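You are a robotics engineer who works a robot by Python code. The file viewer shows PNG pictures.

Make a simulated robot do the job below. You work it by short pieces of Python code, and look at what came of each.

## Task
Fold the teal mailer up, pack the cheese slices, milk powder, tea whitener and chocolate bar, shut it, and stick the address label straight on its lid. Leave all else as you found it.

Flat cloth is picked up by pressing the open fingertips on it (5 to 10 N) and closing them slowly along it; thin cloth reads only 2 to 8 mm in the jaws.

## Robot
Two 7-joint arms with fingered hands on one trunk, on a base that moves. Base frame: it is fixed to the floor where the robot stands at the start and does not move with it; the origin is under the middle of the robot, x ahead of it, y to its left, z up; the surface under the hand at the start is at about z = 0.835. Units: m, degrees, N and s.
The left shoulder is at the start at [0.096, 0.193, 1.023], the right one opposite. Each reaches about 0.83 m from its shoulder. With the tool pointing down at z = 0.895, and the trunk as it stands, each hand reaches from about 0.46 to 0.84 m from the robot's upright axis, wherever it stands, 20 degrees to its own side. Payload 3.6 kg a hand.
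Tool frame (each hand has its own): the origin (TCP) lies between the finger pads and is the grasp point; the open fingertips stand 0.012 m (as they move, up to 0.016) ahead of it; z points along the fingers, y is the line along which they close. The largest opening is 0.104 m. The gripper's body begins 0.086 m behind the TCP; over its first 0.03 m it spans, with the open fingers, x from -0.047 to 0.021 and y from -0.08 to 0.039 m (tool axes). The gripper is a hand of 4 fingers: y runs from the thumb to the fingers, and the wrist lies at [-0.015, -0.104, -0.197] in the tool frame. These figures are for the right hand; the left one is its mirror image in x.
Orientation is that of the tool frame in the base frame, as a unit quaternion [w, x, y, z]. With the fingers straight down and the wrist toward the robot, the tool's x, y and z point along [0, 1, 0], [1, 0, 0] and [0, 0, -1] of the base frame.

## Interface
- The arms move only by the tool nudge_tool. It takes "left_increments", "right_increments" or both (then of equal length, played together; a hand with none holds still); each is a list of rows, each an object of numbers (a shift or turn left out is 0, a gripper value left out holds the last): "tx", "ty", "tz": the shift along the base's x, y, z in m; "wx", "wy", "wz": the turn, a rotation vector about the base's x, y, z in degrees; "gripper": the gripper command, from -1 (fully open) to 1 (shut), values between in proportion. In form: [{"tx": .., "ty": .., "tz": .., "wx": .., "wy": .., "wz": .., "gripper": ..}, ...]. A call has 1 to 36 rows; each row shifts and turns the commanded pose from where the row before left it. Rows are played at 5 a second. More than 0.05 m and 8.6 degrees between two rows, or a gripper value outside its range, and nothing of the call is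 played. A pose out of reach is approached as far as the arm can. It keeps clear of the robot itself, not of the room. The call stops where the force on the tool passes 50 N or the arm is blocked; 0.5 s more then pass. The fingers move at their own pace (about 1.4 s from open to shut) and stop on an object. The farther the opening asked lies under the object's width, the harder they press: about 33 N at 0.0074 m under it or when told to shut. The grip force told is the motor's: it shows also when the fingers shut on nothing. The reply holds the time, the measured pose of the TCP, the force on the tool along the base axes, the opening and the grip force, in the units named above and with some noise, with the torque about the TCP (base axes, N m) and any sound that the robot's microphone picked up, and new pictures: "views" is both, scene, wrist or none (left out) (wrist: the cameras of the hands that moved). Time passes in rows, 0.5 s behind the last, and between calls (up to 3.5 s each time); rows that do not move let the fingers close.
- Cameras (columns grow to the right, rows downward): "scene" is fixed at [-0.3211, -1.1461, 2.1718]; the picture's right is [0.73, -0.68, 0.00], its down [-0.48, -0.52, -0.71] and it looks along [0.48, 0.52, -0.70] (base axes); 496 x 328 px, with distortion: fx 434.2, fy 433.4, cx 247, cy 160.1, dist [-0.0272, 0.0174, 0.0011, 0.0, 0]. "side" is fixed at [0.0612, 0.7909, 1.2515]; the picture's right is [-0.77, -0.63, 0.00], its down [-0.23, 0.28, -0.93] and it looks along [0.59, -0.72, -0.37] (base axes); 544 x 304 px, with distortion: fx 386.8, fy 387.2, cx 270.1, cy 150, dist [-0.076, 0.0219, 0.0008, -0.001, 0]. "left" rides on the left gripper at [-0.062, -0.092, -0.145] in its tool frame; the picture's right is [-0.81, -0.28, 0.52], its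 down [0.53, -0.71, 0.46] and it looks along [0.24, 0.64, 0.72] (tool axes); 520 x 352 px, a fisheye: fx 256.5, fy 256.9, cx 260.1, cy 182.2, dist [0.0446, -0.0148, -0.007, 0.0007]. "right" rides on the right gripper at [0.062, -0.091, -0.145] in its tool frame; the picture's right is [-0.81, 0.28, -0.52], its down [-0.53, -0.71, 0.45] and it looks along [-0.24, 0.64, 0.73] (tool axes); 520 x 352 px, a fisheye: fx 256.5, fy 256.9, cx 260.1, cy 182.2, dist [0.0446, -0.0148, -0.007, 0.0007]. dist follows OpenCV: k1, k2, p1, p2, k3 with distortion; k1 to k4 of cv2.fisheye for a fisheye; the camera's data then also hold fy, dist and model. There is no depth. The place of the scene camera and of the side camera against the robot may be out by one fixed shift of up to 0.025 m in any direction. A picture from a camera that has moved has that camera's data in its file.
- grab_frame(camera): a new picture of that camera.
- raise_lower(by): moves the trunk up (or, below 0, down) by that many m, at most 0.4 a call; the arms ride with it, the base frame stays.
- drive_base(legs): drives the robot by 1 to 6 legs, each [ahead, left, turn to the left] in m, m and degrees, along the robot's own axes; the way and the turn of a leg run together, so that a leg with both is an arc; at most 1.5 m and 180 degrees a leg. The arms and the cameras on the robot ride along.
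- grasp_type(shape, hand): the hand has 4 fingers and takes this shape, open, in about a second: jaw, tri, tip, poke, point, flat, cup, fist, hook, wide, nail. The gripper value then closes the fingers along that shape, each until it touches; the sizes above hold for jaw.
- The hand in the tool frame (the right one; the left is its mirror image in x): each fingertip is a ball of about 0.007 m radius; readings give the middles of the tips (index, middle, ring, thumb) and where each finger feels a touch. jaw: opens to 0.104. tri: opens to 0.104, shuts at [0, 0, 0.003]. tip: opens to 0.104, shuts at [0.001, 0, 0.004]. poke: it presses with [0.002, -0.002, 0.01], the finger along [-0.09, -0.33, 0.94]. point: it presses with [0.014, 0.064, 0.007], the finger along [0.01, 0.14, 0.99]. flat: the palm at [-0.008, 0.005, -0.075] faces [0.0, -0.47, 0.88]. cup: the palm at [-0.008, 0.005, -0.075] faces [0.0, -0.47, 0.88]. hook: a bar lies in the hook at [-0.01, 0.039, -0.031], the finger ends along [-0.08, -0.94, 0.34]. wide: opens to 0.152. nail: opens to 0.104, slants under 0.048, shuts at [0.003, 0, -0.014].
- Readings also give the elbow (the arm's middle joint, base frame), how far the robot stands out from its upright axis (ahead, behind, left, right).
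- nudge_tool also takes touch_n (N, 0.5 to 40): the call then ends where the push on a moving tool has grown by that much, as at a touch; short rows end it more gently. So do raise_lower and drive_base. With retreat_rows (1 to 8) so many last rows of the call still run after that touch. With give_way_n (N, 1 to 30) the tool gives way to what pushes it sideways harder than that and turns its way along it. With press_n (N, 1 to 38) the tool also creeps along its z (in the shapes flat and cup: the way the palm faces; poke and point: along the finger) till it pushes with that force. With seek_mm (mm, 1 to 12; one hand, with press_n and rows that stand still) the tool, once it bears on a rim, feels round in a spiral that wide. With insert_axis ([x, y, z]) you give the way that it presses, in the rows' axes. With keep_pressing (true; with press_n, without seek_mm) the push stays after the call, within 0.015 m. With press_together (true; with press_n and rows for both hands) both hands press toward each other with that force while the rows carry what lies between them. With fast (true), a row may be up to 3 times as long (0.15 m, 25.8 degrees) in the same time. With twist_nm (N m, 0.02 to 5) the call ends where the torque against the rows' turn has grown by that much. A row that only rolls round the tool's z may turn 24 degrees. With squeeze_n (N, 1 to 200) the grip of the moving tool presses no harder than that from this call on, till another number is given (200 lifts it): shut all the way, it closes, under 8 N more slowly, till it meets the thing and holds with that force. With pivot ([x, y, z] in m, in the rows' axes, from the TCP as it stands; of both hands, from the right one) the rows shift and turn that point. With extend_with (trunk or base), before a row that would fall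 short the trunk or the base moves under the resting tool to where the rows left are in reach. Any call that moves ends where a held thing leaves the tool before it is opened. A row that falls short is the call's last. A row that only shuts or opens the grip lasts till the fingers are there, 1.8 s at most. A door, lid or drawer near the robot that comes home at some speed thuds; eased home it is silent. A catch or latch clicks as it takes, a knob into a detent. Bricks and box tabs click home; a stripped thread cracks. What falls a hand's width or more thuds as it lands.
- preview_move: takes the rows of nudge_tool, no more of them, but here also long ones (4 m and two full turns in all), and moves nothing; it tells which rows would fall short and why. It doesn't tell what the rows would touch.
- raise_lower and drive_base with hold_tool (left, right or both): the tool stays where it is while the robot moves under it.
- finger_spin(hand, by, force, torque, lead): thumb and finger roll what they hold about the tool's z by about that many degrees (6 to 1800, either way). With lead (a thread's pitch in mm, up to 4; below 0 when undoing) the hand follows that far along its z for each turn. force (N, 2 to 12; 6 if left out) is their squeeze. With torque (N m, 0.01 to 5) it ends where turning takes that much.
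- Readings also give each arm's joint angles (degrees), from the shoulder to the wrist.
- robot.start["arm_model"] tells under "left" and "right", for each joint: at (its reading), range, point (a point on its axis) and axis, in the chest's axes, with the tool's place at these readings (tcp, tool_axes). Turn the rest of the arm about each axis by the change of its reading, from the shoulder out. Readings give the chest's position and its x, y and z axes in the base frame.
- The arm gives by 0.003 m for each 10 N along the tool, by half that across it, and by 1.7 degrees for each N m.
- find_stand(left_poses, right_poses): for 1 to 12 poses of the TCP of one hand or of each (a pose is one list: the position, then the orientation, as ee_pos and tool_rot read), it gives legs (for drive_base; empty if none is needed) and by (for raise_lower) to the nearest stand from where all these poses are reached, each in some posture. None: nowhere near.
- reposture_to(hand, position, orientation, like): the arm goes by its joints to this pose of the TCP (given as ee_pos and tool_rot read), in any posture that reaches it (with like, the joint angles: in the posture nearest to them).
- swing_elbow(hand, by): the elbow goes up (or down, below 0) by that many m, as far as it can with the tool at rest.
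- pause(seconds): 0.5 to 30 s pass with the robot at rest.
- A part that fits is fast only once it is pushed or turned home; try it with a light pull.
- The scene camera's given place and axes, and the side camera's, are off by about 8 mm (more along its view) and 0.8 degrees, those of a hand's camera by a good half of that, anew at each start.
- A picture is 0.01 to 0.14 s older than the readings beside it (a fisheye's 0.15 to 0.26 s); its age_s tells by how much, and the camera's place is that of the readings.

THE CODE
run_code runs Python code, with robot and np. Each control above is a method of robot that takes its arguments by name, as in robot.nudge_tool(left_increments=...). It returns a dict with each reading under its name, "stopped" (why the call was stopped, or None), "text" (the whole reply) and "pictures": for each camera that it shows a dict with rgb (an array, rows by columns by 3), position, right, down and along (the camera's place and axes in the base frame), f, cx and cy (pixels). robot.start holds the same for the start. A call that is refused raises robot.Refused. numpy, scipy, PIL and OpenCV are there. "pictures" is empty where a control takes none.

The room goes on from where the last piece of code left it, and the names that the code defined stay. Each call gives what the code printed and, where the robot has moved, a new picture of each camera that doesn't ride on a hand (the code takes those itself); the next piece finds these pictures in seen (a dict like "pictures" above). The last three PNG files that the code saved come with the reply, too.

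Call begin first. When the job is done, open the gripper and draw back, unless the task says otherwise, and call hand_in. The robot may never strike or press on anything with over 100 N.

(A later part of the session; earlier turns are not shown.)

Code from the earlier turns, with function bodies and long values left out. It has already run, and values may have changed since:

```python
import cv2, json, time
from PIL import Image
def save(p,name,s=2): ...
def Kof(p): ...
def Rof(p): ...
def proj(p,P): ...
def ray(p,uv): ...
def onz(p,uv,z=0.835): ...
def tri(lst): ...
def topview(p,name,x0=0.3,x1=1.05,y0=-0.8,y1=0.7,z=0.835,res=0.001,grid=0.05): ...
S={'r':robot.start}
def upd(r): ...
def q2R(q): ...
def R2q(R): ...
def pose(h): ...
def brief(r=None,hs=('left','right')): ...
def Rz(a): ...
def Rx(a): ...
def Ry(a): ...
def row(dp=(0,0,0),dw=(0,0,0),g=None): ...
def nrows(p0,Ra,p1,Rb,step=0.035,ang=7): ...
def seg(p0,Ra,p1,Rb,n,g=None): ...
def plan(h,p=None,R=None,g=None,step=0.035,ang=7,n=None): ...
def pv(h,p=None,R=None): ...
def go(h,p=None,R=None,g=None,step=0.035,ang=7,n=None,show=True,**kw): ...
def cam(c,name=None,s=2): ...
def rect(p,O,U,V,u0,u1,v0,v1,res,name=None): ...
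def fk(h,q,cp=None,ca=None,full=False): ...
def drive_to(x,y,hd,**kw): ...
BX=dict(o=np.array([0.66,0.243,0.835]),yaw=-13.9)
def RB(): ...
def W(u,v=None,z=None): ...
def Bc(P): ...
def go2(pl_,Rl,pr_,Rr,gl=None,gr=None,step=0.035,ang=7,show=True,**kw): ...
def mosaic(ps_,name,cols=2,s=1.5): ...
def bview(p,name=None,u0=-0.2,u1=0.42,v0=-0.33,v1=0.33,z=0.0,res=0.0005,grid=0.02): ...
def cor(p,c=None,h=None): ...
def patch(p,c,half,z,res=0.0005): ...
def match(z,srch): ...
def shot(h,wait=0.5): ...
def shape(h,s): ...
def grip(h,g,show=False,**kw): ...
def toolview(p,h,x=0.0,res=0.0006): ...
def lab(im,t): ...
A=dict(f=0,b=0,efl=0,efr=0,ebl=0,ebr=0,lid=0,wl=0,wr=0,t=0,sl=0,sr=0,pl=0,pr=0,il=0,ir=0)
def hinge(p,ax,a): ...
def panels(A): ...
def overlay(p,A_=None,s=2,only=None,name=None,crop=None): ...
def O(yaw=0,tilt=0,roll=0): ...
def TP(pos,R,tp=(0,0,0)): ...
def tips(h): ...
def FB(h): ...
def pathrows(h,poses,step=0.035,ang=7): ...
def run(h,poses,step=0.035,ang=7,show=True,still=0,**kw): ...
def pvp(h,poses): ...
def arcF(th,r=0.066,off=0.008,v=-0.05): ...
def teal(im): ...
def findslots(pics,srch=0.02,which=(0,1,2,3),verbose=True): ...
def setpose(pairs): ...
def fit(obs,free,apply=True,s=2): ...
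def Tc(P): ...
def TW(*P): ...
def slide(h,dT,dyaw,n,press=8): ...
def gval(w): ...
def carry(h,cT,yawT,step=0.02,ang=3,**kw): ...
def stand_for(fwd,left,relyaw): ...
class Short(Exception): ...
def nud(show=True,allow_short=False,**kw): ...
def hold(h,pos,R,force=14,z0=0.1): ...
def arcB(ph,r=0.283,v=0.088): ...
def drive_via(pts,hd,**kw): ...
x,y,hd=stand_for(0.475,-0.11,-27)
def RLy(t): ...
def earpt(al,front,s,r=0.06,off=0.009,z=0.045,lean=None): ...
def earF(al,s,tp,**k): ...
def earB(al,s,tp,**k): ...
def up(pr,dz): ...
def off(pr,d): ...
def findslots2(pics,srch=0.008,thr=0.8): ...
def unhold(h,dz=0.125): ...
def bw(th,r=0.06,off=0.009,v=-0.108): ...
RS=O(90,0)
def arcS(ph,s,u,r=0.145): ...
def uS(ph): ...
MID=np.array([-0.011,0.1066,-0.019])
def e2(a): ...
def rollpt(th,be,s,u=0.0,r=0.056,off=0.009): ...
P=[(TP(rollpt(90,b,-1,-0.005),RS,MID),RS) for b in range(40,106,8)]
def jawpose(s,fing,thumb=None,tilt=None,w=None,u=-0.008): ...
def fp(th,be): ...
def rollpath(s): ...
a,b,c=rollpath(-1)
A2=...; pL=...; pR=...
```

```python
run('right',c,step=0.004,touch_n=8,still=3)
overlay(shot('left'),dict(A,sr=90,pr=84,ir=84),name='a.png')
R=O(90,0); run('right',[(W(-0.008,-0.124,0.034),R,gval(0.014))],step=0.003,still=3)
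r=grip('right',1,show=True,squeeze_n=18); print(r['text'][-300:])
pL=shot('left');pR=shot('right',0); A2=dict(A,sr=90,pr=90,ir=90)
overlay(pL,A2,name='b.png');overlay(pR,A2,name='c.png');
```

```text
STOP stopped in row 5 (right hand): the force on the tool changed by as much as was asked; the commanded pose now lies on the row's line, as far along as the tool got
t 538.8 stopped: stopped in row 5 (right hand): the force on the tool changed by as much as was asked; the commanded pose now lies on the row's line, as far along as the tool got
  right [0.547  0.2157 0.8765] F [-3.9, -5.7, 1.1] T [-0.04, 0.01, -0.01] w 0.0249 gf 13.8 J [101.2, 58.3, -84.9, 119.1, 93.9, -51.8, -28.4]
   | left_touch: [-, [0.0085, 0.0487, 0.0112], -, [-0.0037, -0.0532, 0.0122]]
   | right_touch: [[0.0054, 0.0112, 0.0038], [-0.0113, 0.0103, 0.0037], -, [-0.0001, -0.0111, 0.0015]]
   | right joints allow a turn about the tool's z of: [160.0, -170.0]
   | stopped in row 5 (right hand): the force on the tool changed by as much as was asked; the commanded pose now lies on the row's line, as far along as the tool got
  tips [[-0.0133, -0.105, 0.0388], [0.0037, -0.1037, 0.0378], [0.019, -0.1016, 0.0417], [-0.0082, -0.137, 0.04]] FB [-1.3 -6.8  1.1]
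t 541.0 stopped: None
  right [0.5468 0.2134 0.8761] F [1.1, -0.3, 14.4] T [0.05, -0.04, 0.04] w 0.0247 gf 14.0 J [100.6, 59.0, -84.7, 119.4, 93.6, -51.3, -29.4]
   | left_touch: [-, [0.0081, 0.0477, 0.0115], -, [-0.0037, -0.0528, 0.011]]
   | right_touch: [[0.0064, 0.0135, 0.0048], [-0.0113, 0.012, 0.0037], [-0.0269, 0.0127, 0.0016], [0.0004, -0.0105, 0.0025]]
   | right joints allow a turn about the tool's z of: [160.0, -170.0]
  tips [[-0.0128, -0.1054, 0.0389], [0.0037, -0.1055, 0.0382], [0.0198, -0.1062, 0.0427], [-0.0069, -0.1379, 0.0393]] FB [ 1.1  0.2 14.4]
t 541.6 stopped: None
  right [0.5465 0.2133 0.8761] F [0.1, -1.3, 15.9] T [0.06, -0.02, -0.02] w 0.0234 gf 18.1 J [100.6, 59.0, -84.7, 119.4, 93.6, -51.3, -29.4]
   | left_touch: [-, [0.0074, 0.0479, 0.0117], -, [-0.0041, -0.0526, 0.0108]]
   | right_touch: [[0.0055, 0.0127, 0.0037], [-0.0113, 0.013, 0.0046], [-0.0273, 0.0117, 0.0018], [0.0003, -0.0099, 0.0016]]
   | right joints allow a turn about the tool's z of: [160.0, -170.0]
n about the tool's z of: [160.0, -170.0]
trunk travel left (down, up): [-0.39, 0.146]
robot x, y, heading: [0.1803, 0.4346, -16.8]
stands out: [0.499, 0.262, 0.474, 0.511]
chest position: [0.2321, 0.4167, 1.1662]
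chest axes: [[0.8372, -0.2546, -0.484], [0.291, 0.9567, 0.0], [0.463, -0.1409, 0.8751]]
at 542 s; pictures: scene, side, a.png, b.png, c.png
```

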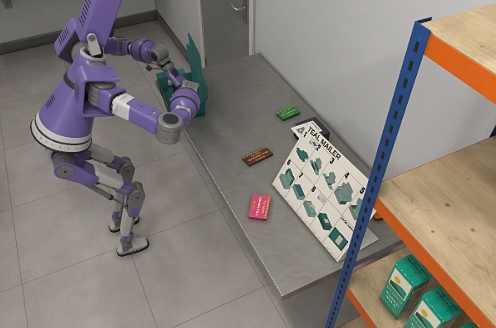

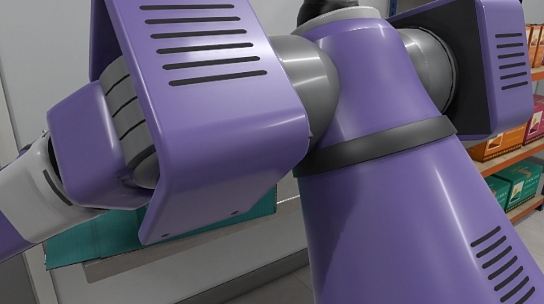

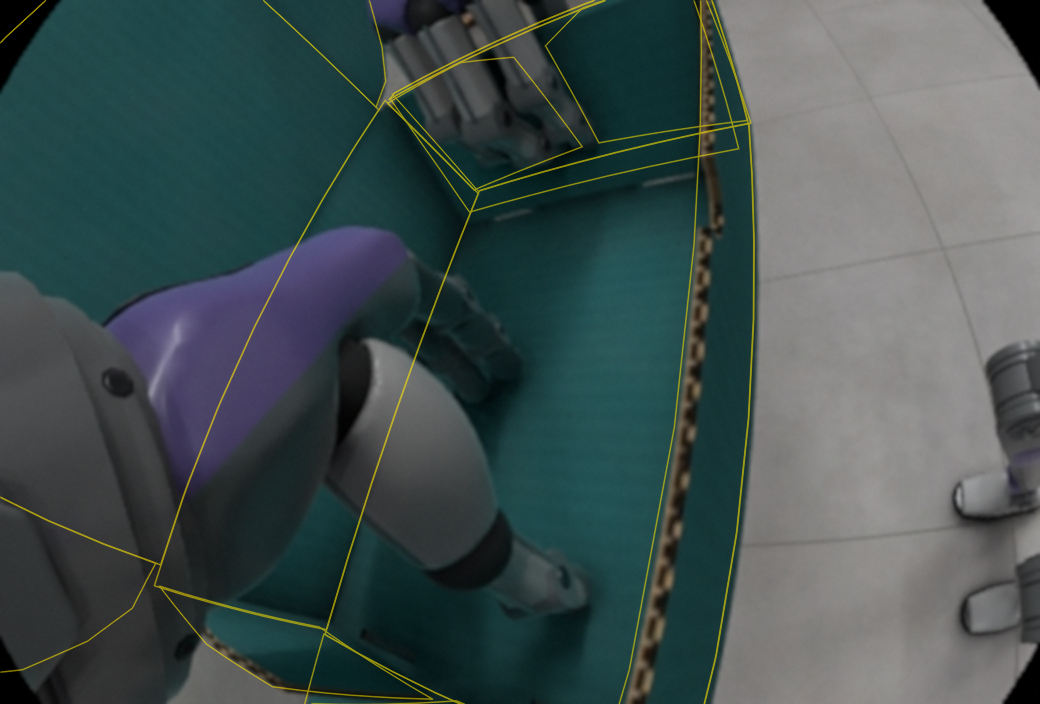

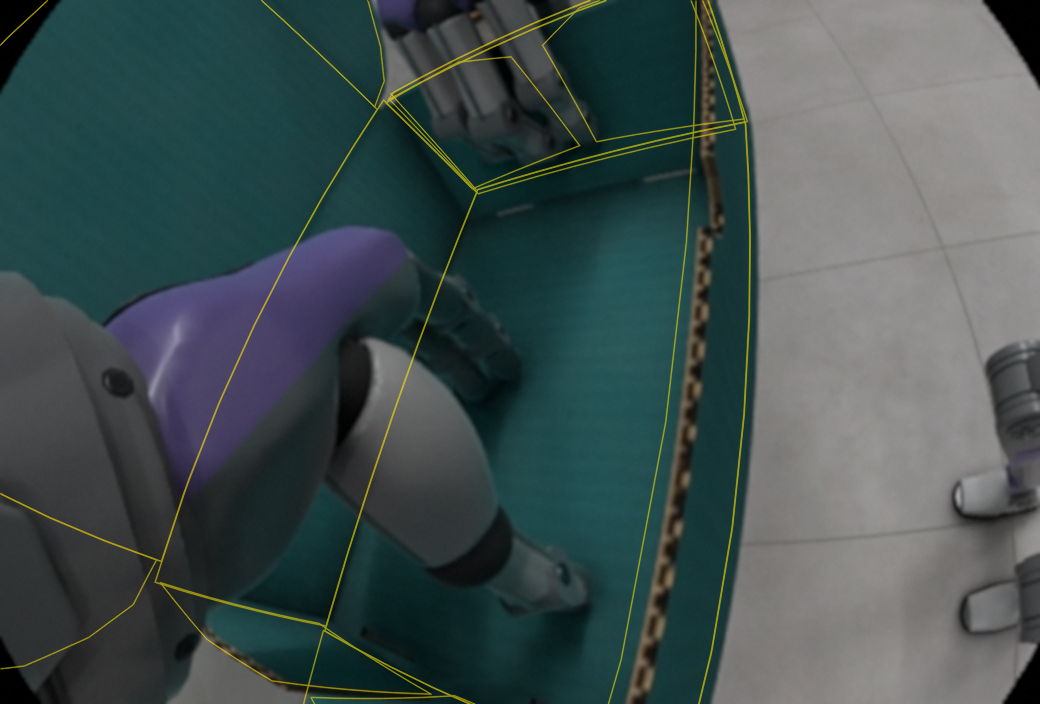

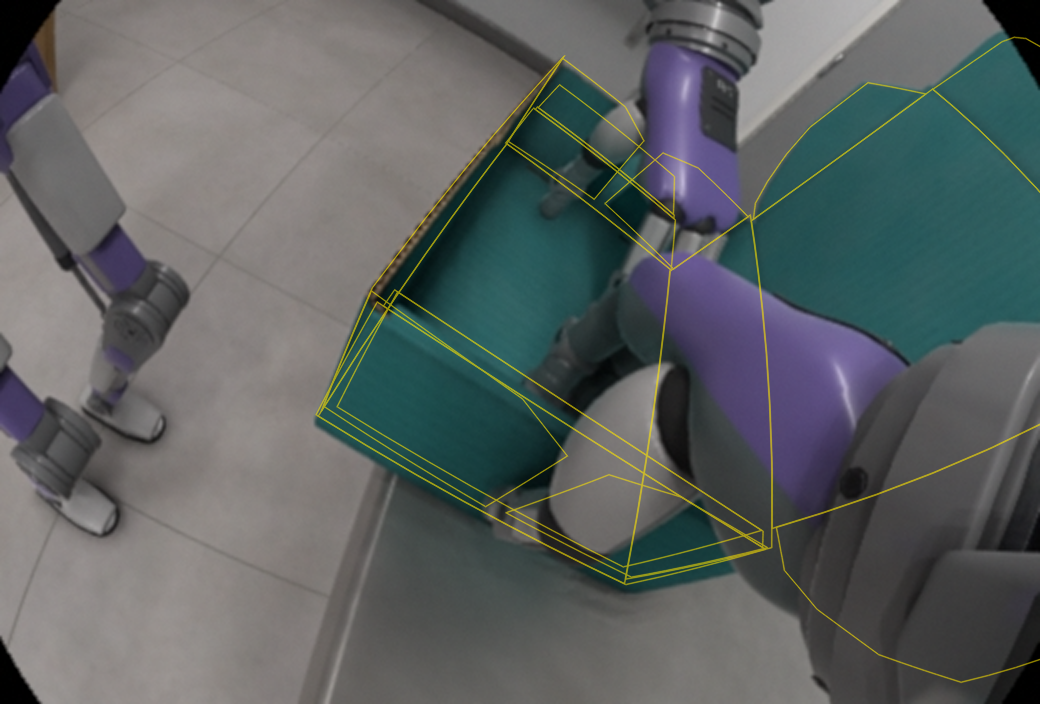

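```python
for i in range(3):
    r=nud(right_increments=[row((0,0,0.0017)),row(),row(),row()],show=False); print(FB('right').round(1),S['right_grip_width'],S['right_finger_force'],Bc(pose('right')[0]),[l for l in r['text'].split('\n') if 'sound' in l or 'heard' in l or 'click' in l])
    if FB('right')[2]<1: break
r=nud(right_increments=[row(g=1),row(),row(),row()],squeeze_n=26); print(FB('right'),tips('right'))
overlay(shot('left'),A2,name='b.png');overlay(shot('right',0),A2,name='c.png');
```

```text
[-0.2 -0.1 12.6] 0.023 17.5 [-0.007  -0.1232  0.0418] []
[1.1 0.5 9.3] 0.0233 18.5 [-0.0075 -0.1226  0.0406] []
[ 0.6 -0.3  6.9] 0.0235 18.2 [-0.0075 -0.1226  0.0409] []
t 546.4 stopped: None
  right [0.5461 0.2134 0.8755] F [0.1, -2.2, 6.6] T [0.05, -0.02, 0.03] w 0.0193 gf 25.9 J [100.8, 59.0, -84.6, 119.5, 93.6, -51.7, -29.0]
   | left_touch: [-, [0.0082, 0.0477, 0.0125], -, [-0.0039, -0.0531, 0.0109]]
   | right_touch: [[0.0067, 0.0108, 0.0042], [-0.0107, 0.0112, 0.0039], [-0.027, 0.0103, 0.0005], [0.0004, -0.0098, 0.0024]]
   | right joints allow a turn about the tool's z of: [160.0, -170.0]
[ 0.9757 -1.9743  6.6   ] [[-0.0143 -0.1078  0.0382]
 [ 0.003  -0.1072  0.0374]
 [ 0.0199 -0.1076  0.0424]
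 [-0.0073 -0.1374  0.0382]]
at 547 s; pictures: scene, side, b.png, c.png
```

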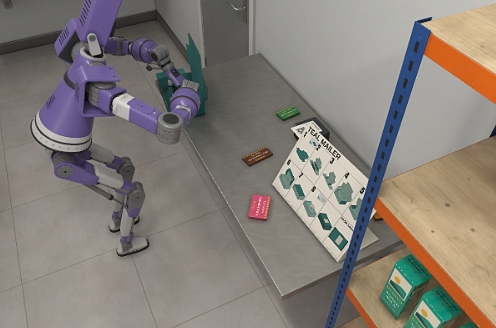

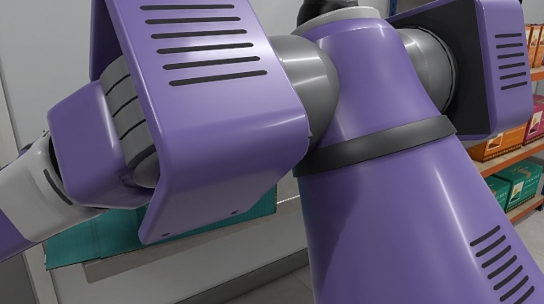

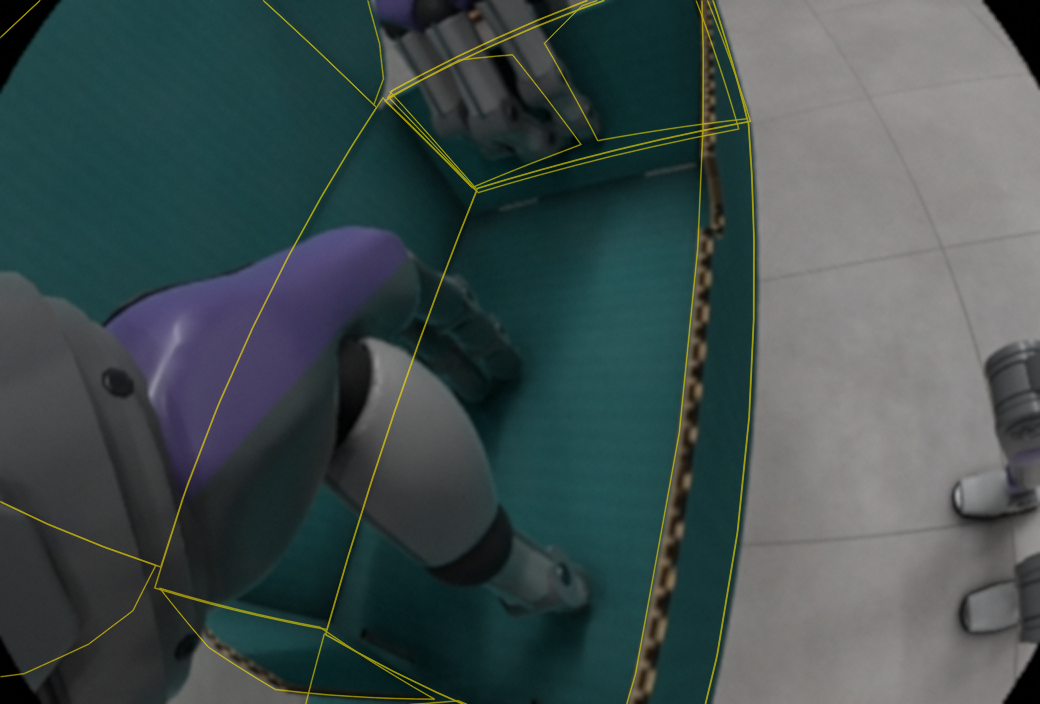

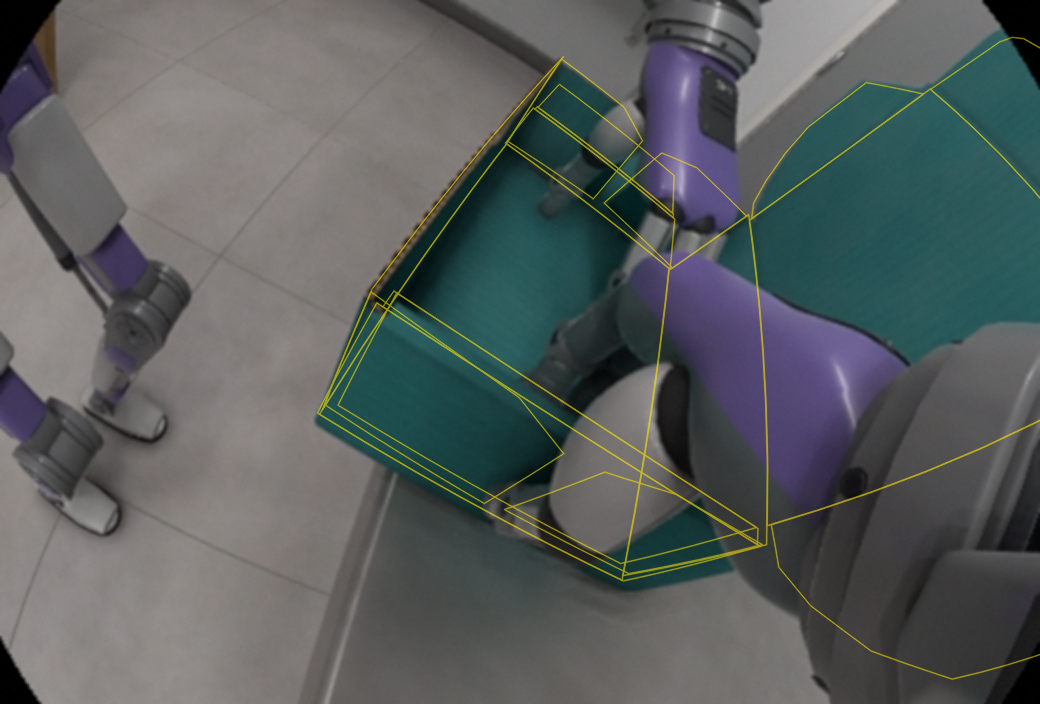

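```python
def sounds(r): return [l for l in r['text'].split('\n') if any(k in l.lower() for k in('sound','heard','click','thud','crack','microphone'))]
for i in range(4):
    r=nud(right_increments=[row((0,0,0.0015)),row(),row(),row()],show=False); print(FB('right').round(1),S['right_grip_width'],S['right_finger_force'],Bc(pose('right')[0]),sounds(r))
    if FB('right')[2]<0.5: break
r=nud(right_increments=[row(g=1),row(),row(),row(),row()],squeeze_n=34); print(FB('right'),tips('right'))
overlay(shot('left'),A2,name='b.png');overlay(shot('right',0),A2,name='c.png');
```

```text
[-0.9 -1.2  3.3] 0.0191 26.0 [-0.0076 -0.1233  0.0415] []
[ 0.6 -2.7  0.5] 0.0177 26.0 [-0.0078 -0.1239  0.0416] []
t 550.7 stopped: None
  right [0.5448 0.2112 0.8764] F [-3.4, -5.2, 1.5] T [-0.03, 0.01, 0.04] w 0.0104 gf 32.8 J [100.7, 59.1, -84.6, 119.5, 94.0, -52.2, -29.3]
   | left_touch: [-, [0.0079, 0.0473, 0.0117], -, [-0.0035, -0.0541, 0.0104]]
   | right_touch: [[0.0028, 0.0049, 0.0019], [-0.0116, 0.0052, 0.0016], [-0.0278, 0.0049, -0.001], [-0.001, -0.0041, 0.0012]]
   | right joints allow a turn about the tool's z of: [160.0, -170.0]
[-1.0235 -6.128   1.5   ] [[-0.0105 -0.1166  0.0401]
 [ 0.0026 -0.1154  0.0405]
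 [ 0.0194 -0.1156  0.0419]
 [-0.0069 -0.1339  0.0412]]
at 551 s; pictures: scene, side, b.png, c.png
```

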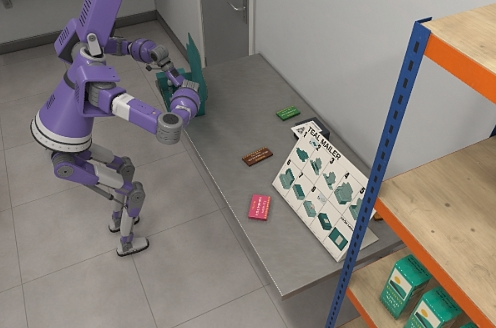

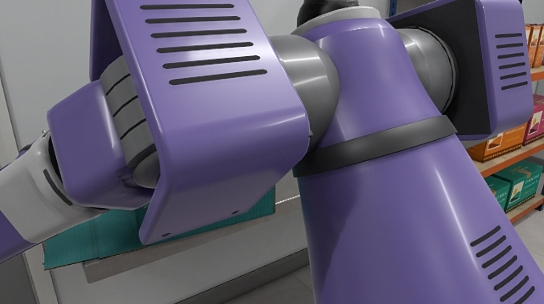

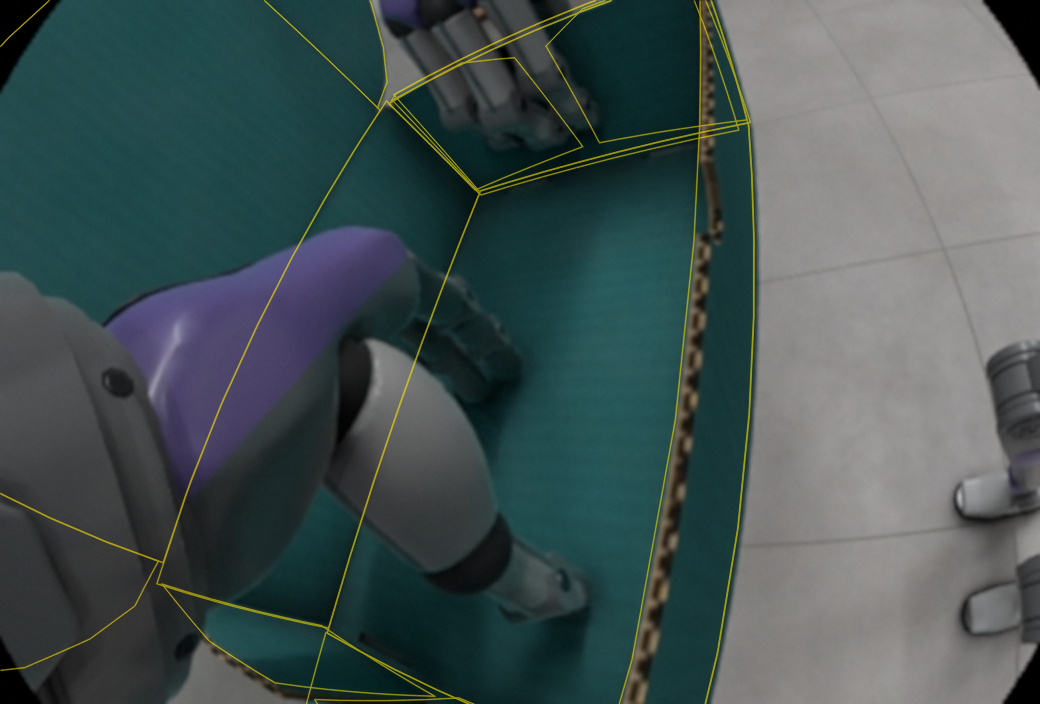

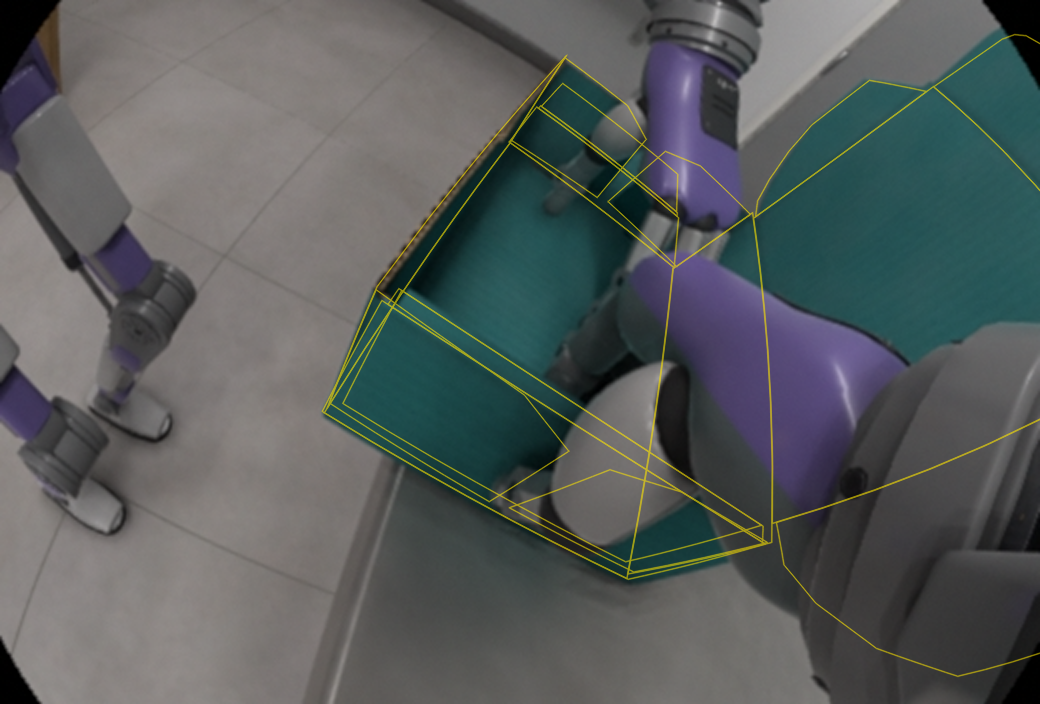

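```python
print([k for k in r.keys() if not k.startswith(('left','right'))])
r=nud(right_increments=[row(g=gval(w)) for w in (0.008,0.012,0.016,0.02,0.025,0.03,0.04)]+[row()]*2); print(FB('right'))
P,R=pose('right'); run('right',[(P+[0,0,0.09],R),(W(-0.03,-0.2,0.16),O(75,0))],step=0.015,show=False)
A.update(sr=90,pr=90,ir=90,efr=90,ebr=90)
pL=shot('left');pR=shot('right',0)
overlay(pL,name='b.png');save(pR,'c.png'); Image.fromarray(cv2.resize(np.clip(pL['rgb'][0:130,180:400].astype(float)*2.2,0,255).astype(np.uint8),None,fx=5,fy=5,interpolation=cv2.INTER_CUBIC)).save('a.png')
```

```text
['stopped', 'text', 'time', 'trunk travel left (down, up)', 'robot x, y, heading', 'stands out', 'chest position', 'chest axes', 'pictures']
t 555.4 stopped: None
  right [0.5451 0.2112 0.8762] F [0.4, -0.3, 0.0] T [-0.01, 0.01, 0.01] w 0.0374 gf 0.1 J [100.7, 59.1, -84.5, 119.4, 94.2, -52.3, -29.7]
   | left_touch: [-, [0.008, 0.0479, 0.0121], -, [-0.0037, -0.0535, 0.0112]]
   | right joints allow a turn about the tool's z of: [160.0, -170.0]
   | heard: click, click
[ 0.4868 -0.114   0.    ]
at 559 s; pictures: scene, side, b.png, c.png, a.png
```

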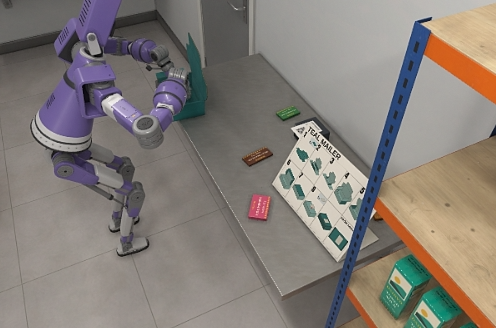

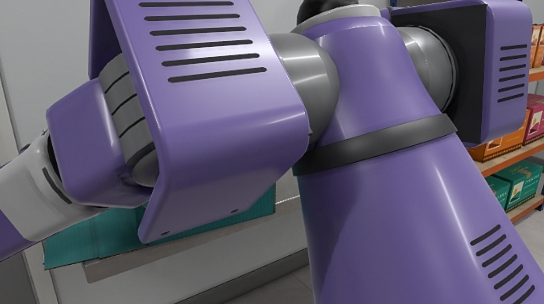

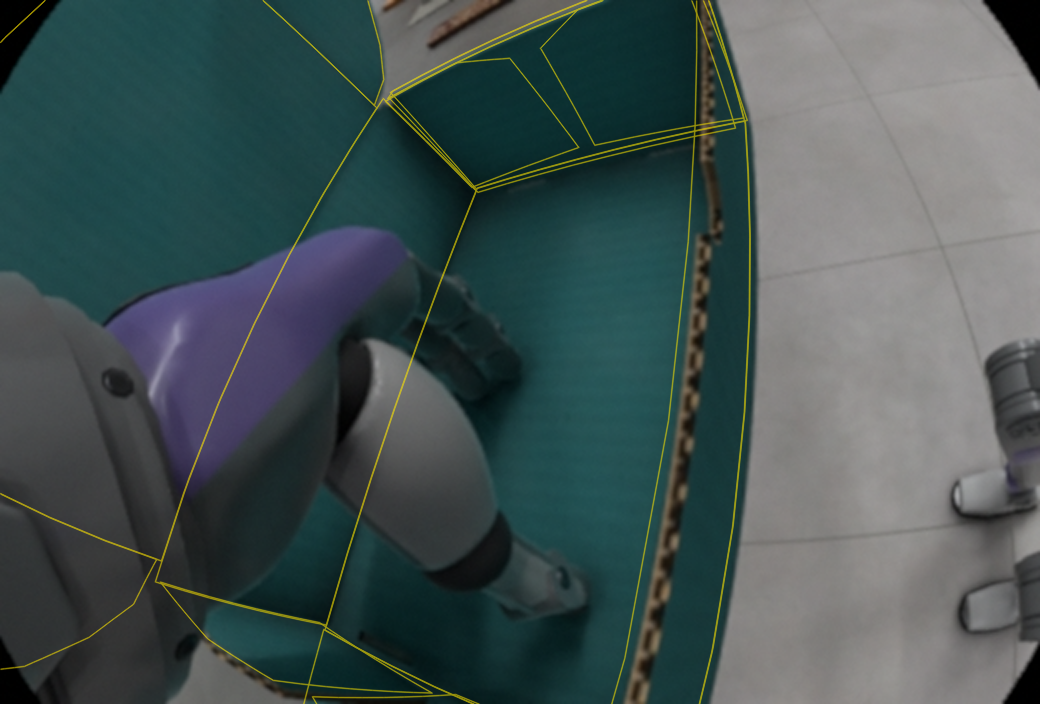

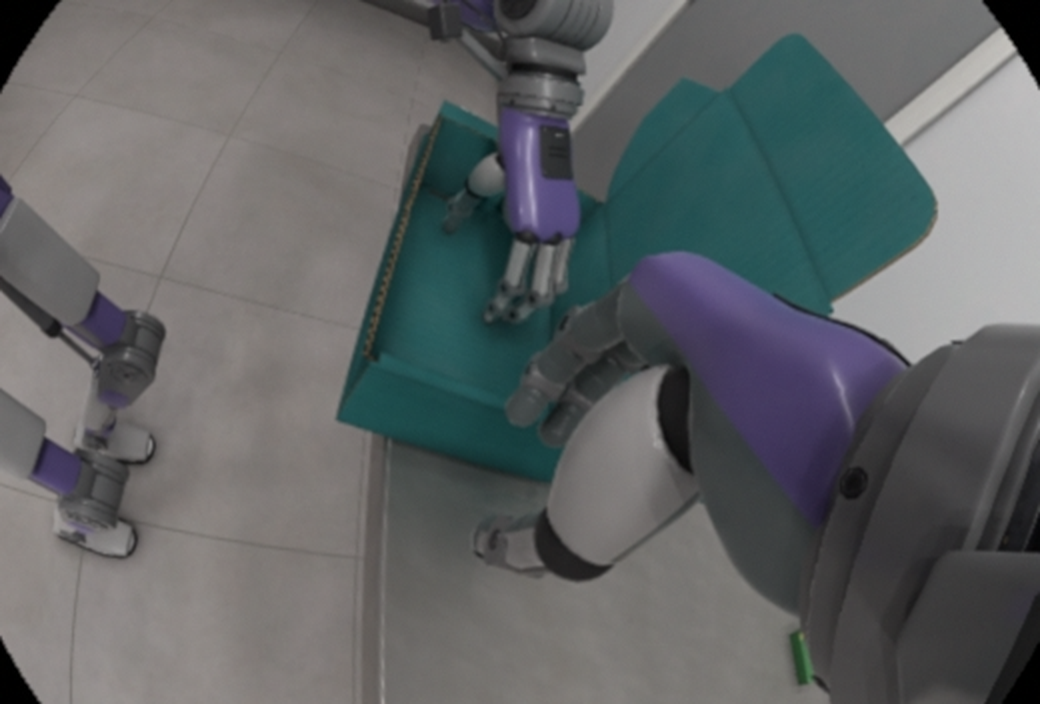

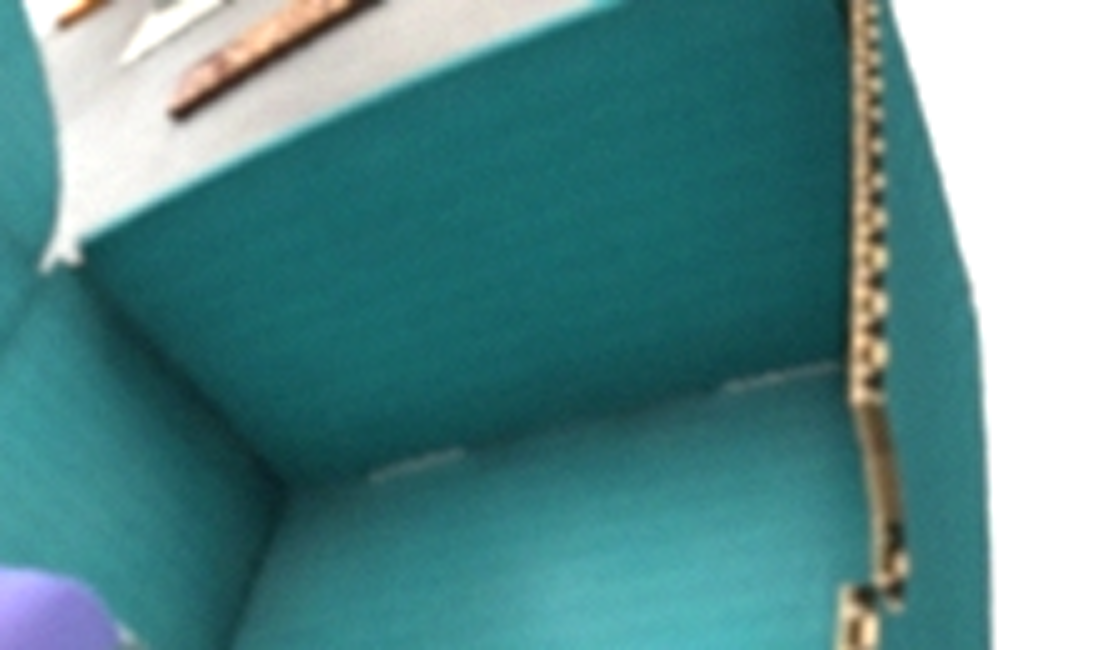

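```python
unhold('left')
go2(W(-0.07,0.2,0.16),O(-60,0),W(-0.06,-0.17,0.16),O(55,0),gr=gval(0.08))
x,y,hd=W(-0.46,0.04,0)[0],W(-0.46,0.04,0)[1],BX['yaw']-3
drive_via([(x,y)],hd); print(tips('left'),tips('right'))
go2(W(-0.03,0.30,0.15),O(-85,0),W(-0.005,-0.04,0.14),O(55,0))
pL=shot('left');pR=shot('right',0); pr_=findslots2([pL,pR],thr=0.75)
overlay(pL,name='b.png');overlay(pR,name='c.png');
```

```text
t 563.3 stopped: None
  left [0.6184 0.535  0.9954] F [0.1, -0.2, 0.3] T [0.0, -0.02, 0.01] w 0.0818 gf 0.1 J [73.3, 80.8, -34.0, 126.9, 106.5, -68.6, -25.2]
  right [0.4816 0.1859 0.9946] F [0.3, 0.4, -0.2] T [-0.02, 0.02, 0.04] w 0.081 gf 0.1 J [111.4, 77.5, -73.5, 143.9, 86.6, -61.0, 16.8]
   | right hand out of reach, approached as far as the arm can: row 6 (row 6: joint 4 at its end (1 is at the shoulder); short by 0.008 m and 3.0 degrees)
   | left joints allow a turn about the tool's z of: [170.0, -40.0]
   | right joints allow a turn about the tool's z of: [0.0, -210.0]
Traceback (most recent call last):
  File "code65", line 3, in <module>
    go2(W(-0.07,0.2,0.16),O(-60,0),W(-0.06,-0.17,0.16),O(55,0),gr=gval(0.08))
    ~~~^^^^^^^^^^^^^^^^^^^^^^^^^^^^^^^^^^^^^^^^^^^^^^^^^^^^^^^^^^^^^^^^^^^^^^
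  File "code11", line 13, in go2
    r=nud(show=False,left_increments=L[:36],right_increments=Rr_[:36],**kw); L=L[36:];Rr_=Rr_[36:]
  File "code31", line 7, in nud
    if bad and not allow_short: raise Short()
                                ^^^^^^^^^^^^^
Short
at 563 s; pictures: scene, side
```

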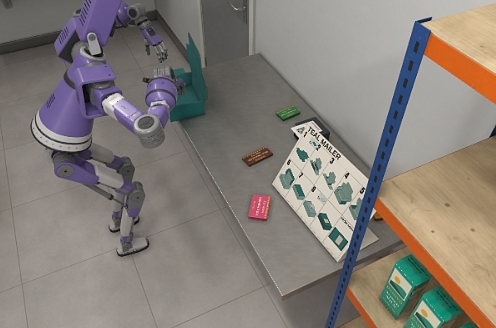

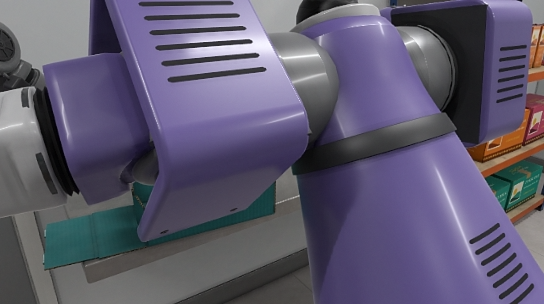

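```python
x,y,hd=W(-0.47,0.04,0)[0],W(-0.47,0.04,0)[1],BX['yaw']-3
drive_via([(x,y)],hd); print(tips('left'),tips('right'))
go2(W(-0.03,0.30,0.15),O(-85,0),W(-0.005,-0.04,0.14),O(55,0))
pL=shot('left');pR=shot('right',0); pr_=findslots2([pL,pR],thr=0.75)
overlay(pL,name='b.png');overlay(pR,name='c.png');
```

```text
[0.189, 0.545, -26.8] None box coords [-0.4677  0.0371  0.0004]
[[-0.0581  0.1954  0.1566]
 [-0.0409  0.2011  0.1578]
 [-0.0268  0.2062  0.161 ]
 [-0.0855  0.2875  0.1585]] [[-0.0908 -0.0905  0.1562]
 [-0.0789 -0.1029  0.156 ]
 [-0.0652 -0.1124  0.1596]
 [-0.1489 -0.1675  0.1574]]
t 567.2 stopped: None
  left [0.6967 0.6099 0.9839] F [-0.2, 0.5, -0.1] T [0.02, 0.04, -0.02] w 0.0818 gf 0.0 J [74.4, 74.3, -33.7, 107.0, 113.1, -83.2, -53.1]
  right [0.5818 0.2875 0.9748] F [0.5, -0.1, -0.5] T [-0.01, 0.01, -0.02] w 0.081 gf 0.0 J [110.5, 48.4, -77.6, 118.8, 80.5, -61.9, 13.1]
   | left joints allow a turn about the tool's z of: [140.0, -120.0]
   | right joints allow a turn about the tool's z of: [150.0, -180.0]
  slot right 0 0.9 [0.0015 0.    ]
  slot right 1 0.91 [0. 0.]
at 568 s; pictures: scene, side, b.png, c.png
```

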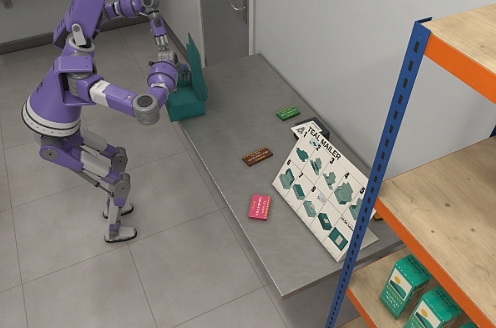

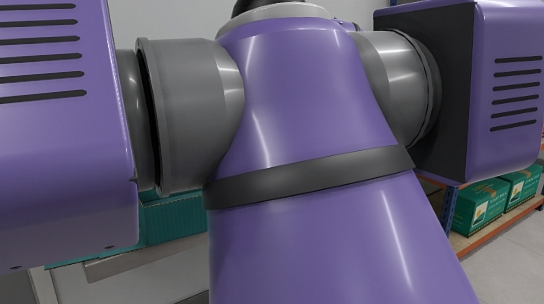

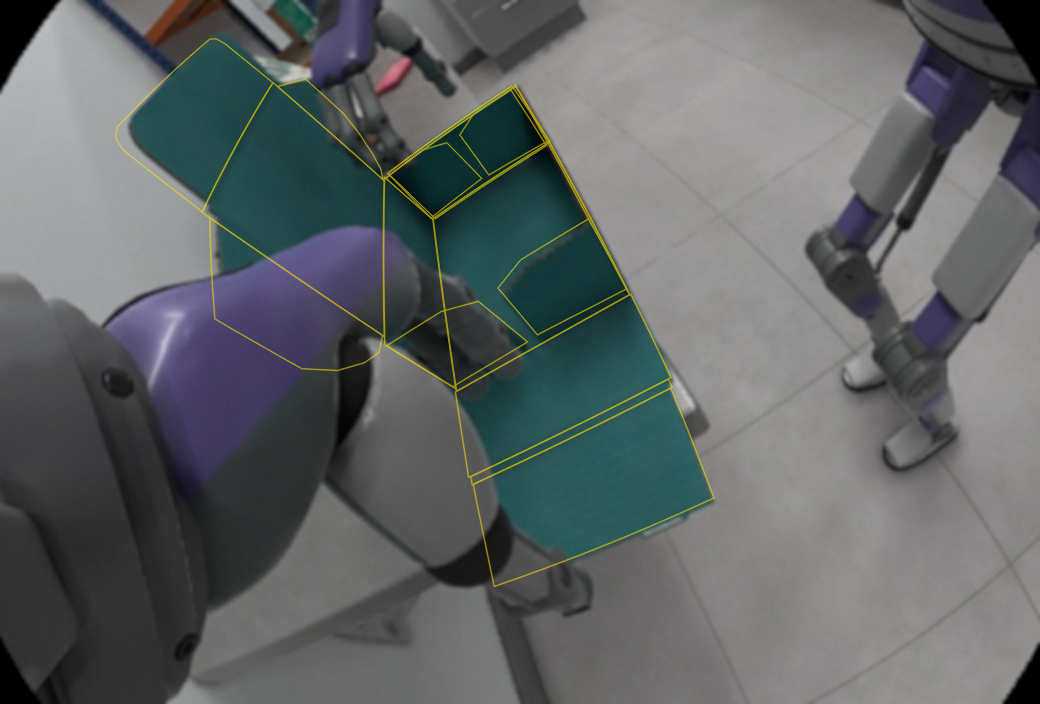

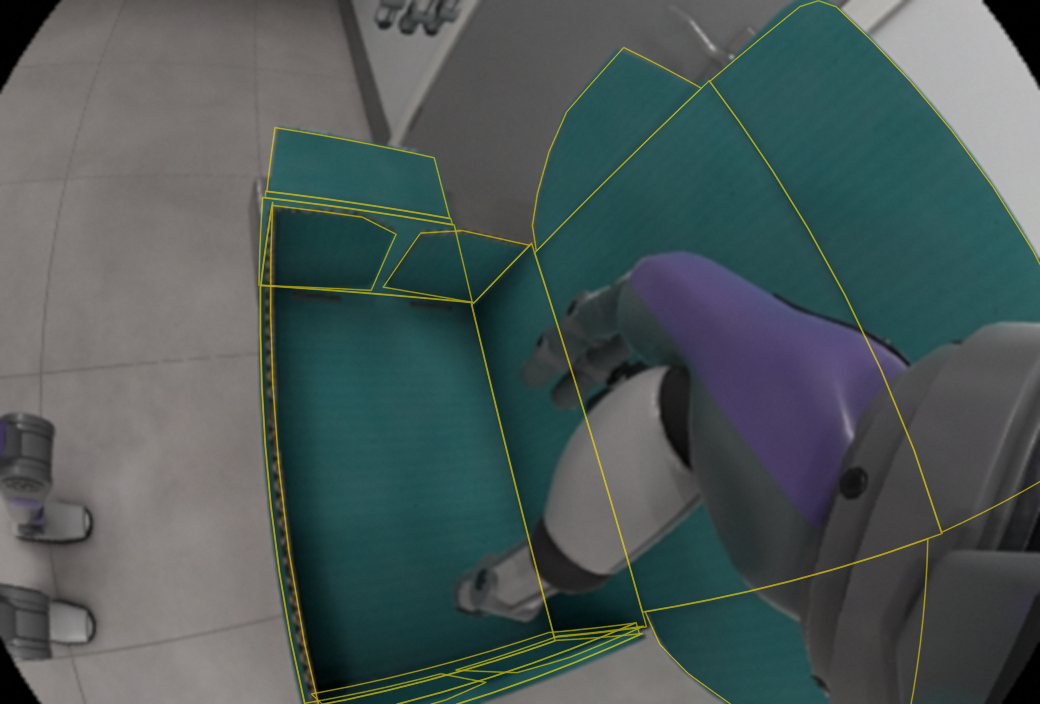

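```python
hold('right',(-0.003,-0.04),O(55,0),force=18)
run('left',[(W(-0.02,0.42,0.12),O(-90,0))],show=False); shape('left','flat')
MIDL=np.array([0.011,0.1066,-0.019]); RSL=O(-90,0)
P0=[(TP((-0.01,0.33,0.05),RSL,MIDL),RSL),(TP((-0.01,0.33,-0.036),RSL,MIDL),RSL),(TP((-0.01,0.266,-0.036),RSL,MIDL),RSL)]
P1=[(TP(arcS(t,1,-0.008,r=0.138),RSL,MIDL),RSL) for t in range(-5,46,5)]+[(TP(rollpt(t,30,1,-0.005),RSL,MIDL),RSL) for t in range(40,91,5)]
P2=[(TP(rollpt(90,b,1,-0.005),RSL,MIDL),RSL) for b in range(40,106,8)]
if pvp('left',P0+P1+P2):
    run('left',P0[:1],show=False); run('left',P0[1:],step=0.012,touch_n=3)
    run('left',P1[:12],step=0.015,touch_n=5)
    overlay(shot('left'),dict(A,sl=40,pl=15,il=15),name='a.png')
    run('left',P1[12:],step=0.012,touch_n=5,still=3)
    pL=shot('left');pR=shot('right',0); A2=dict(A,sl=90,pl=15,il=15)
    overlay(pL,A2,name='b.png');overlay(pR,A2,name='c.png');
```

```text
STOP stopped in row 5 (right hand): the force on the tool changed by as much as was asked; the commanded pose now lies on the row's line, as far along as the tool got
t 572.3 stopped: None
  right [0.5849 0.2881 0.8487] F [-1.2, -1.2, 20.3] T [-0.07, -0.05, 0.05] w 0.0793 gf 0.0 J [96.2, 47.3, -84.4, 114.5, 63.9, -48.9, 11.8]
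   | right_touch: [-, [-0.0084, 0.0468, 0.0122], -, [0.0028, -0.0547, 0.0096]]
   | right joints allow a turn about the tool's z of: [150.0, -180.0]
[[ 0.0204  0.0031  0.0108]
 [ 0.0332 -0.0072  0.0113]
 [ 0.0482 -0.016   0.0144]
 [-0.0288 -0.0795  0.0103]]
left every row is in reach
t 582.9 stopped: None
  left [0.7317 0.6721 0.7808] F [-0.2, -0.5, 0.8] T [0.01, 0.01, -0.01] w 0.0 gf 0.1 J [56.3, 66.6, -39.4, 81.9, 108.9, -74.5, -89.6]
   | right_touch: [-, [-0.0081, 0.0481, 0.0126], -, [0.0045, -0.0538, 0.0097]]
   | left joints allow a turn about the tool's z of: [110.0, -50.0]
  tips [[-0.0342, 0.2757, -0.0288], [-0.0117, 0.2657, -0.0337], [0.0107, 0.2735, -0.0282], [-0.0629, 0.3155, -0.0061]] FB [ 0.  -0.5  0.8]
t 589.6 stopped: None
  left [0.7202 0.6313 0.9239] F [0.8, 1.3, -1.4] T [0.09, 0.0, -0.02] w 0.0957 gf 0.0 J [69.4, 71.3, -35.7, 97.4, 110.8, -84.2, -67.8]
   | left_touch: [-, [0.0092, 0.1127, -0.0215], -, -]
   | right_touch: [[0.0098, 0.0499, 0.0114], [-0.0081, 0.0464, 0.0112], -, [0.0027, -0.0527, 0.0103]]
   | left joints allow a turn about the tool's z of: [130.0, -140.0]
  tips [[-0.0276, 0.2332, 0.1129], [-0.0041, 0.2237, 0.1079], [0.0173, 0.2314, 0.1133], [-0.0564, 0.2725, 0.1363]] FB [ 0.2  1.5 -1.4]
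t 596.0 stopped: None
  left [0.6724 0.5253 0.956 ] F [1.4, 2.1, -0.4] T [-0.04, 0.03, 0.03] w 0.0957 gf 0.1 J [78.0, 59.1, -38.4, 109.0, 102.5, -84.2, -44.9]
   | left_touch: [-, [0.0082, 0.1142, -0.0175], -, -]
   | right_touch: [[0.0096, 0.0503, 0.0112], [-0.0085, 0.0462, 0.0118], -, [0.0029, -0.0518, 0.0107]]
   | left joints allow a turn about the tool's z of: [150.0, -180.0]
  tips [[-0.0286, 0.1171, 0.1456], [-0.0048, 0.1079, 0.1406], [0.0163, 0.1153, 0.146], [-0.0575, 0.1565, 0.1687]] FB [ 0.4  2.5 -0.4]
at 597 s; pictures: scene, side, a.png, b.png, c.png
```

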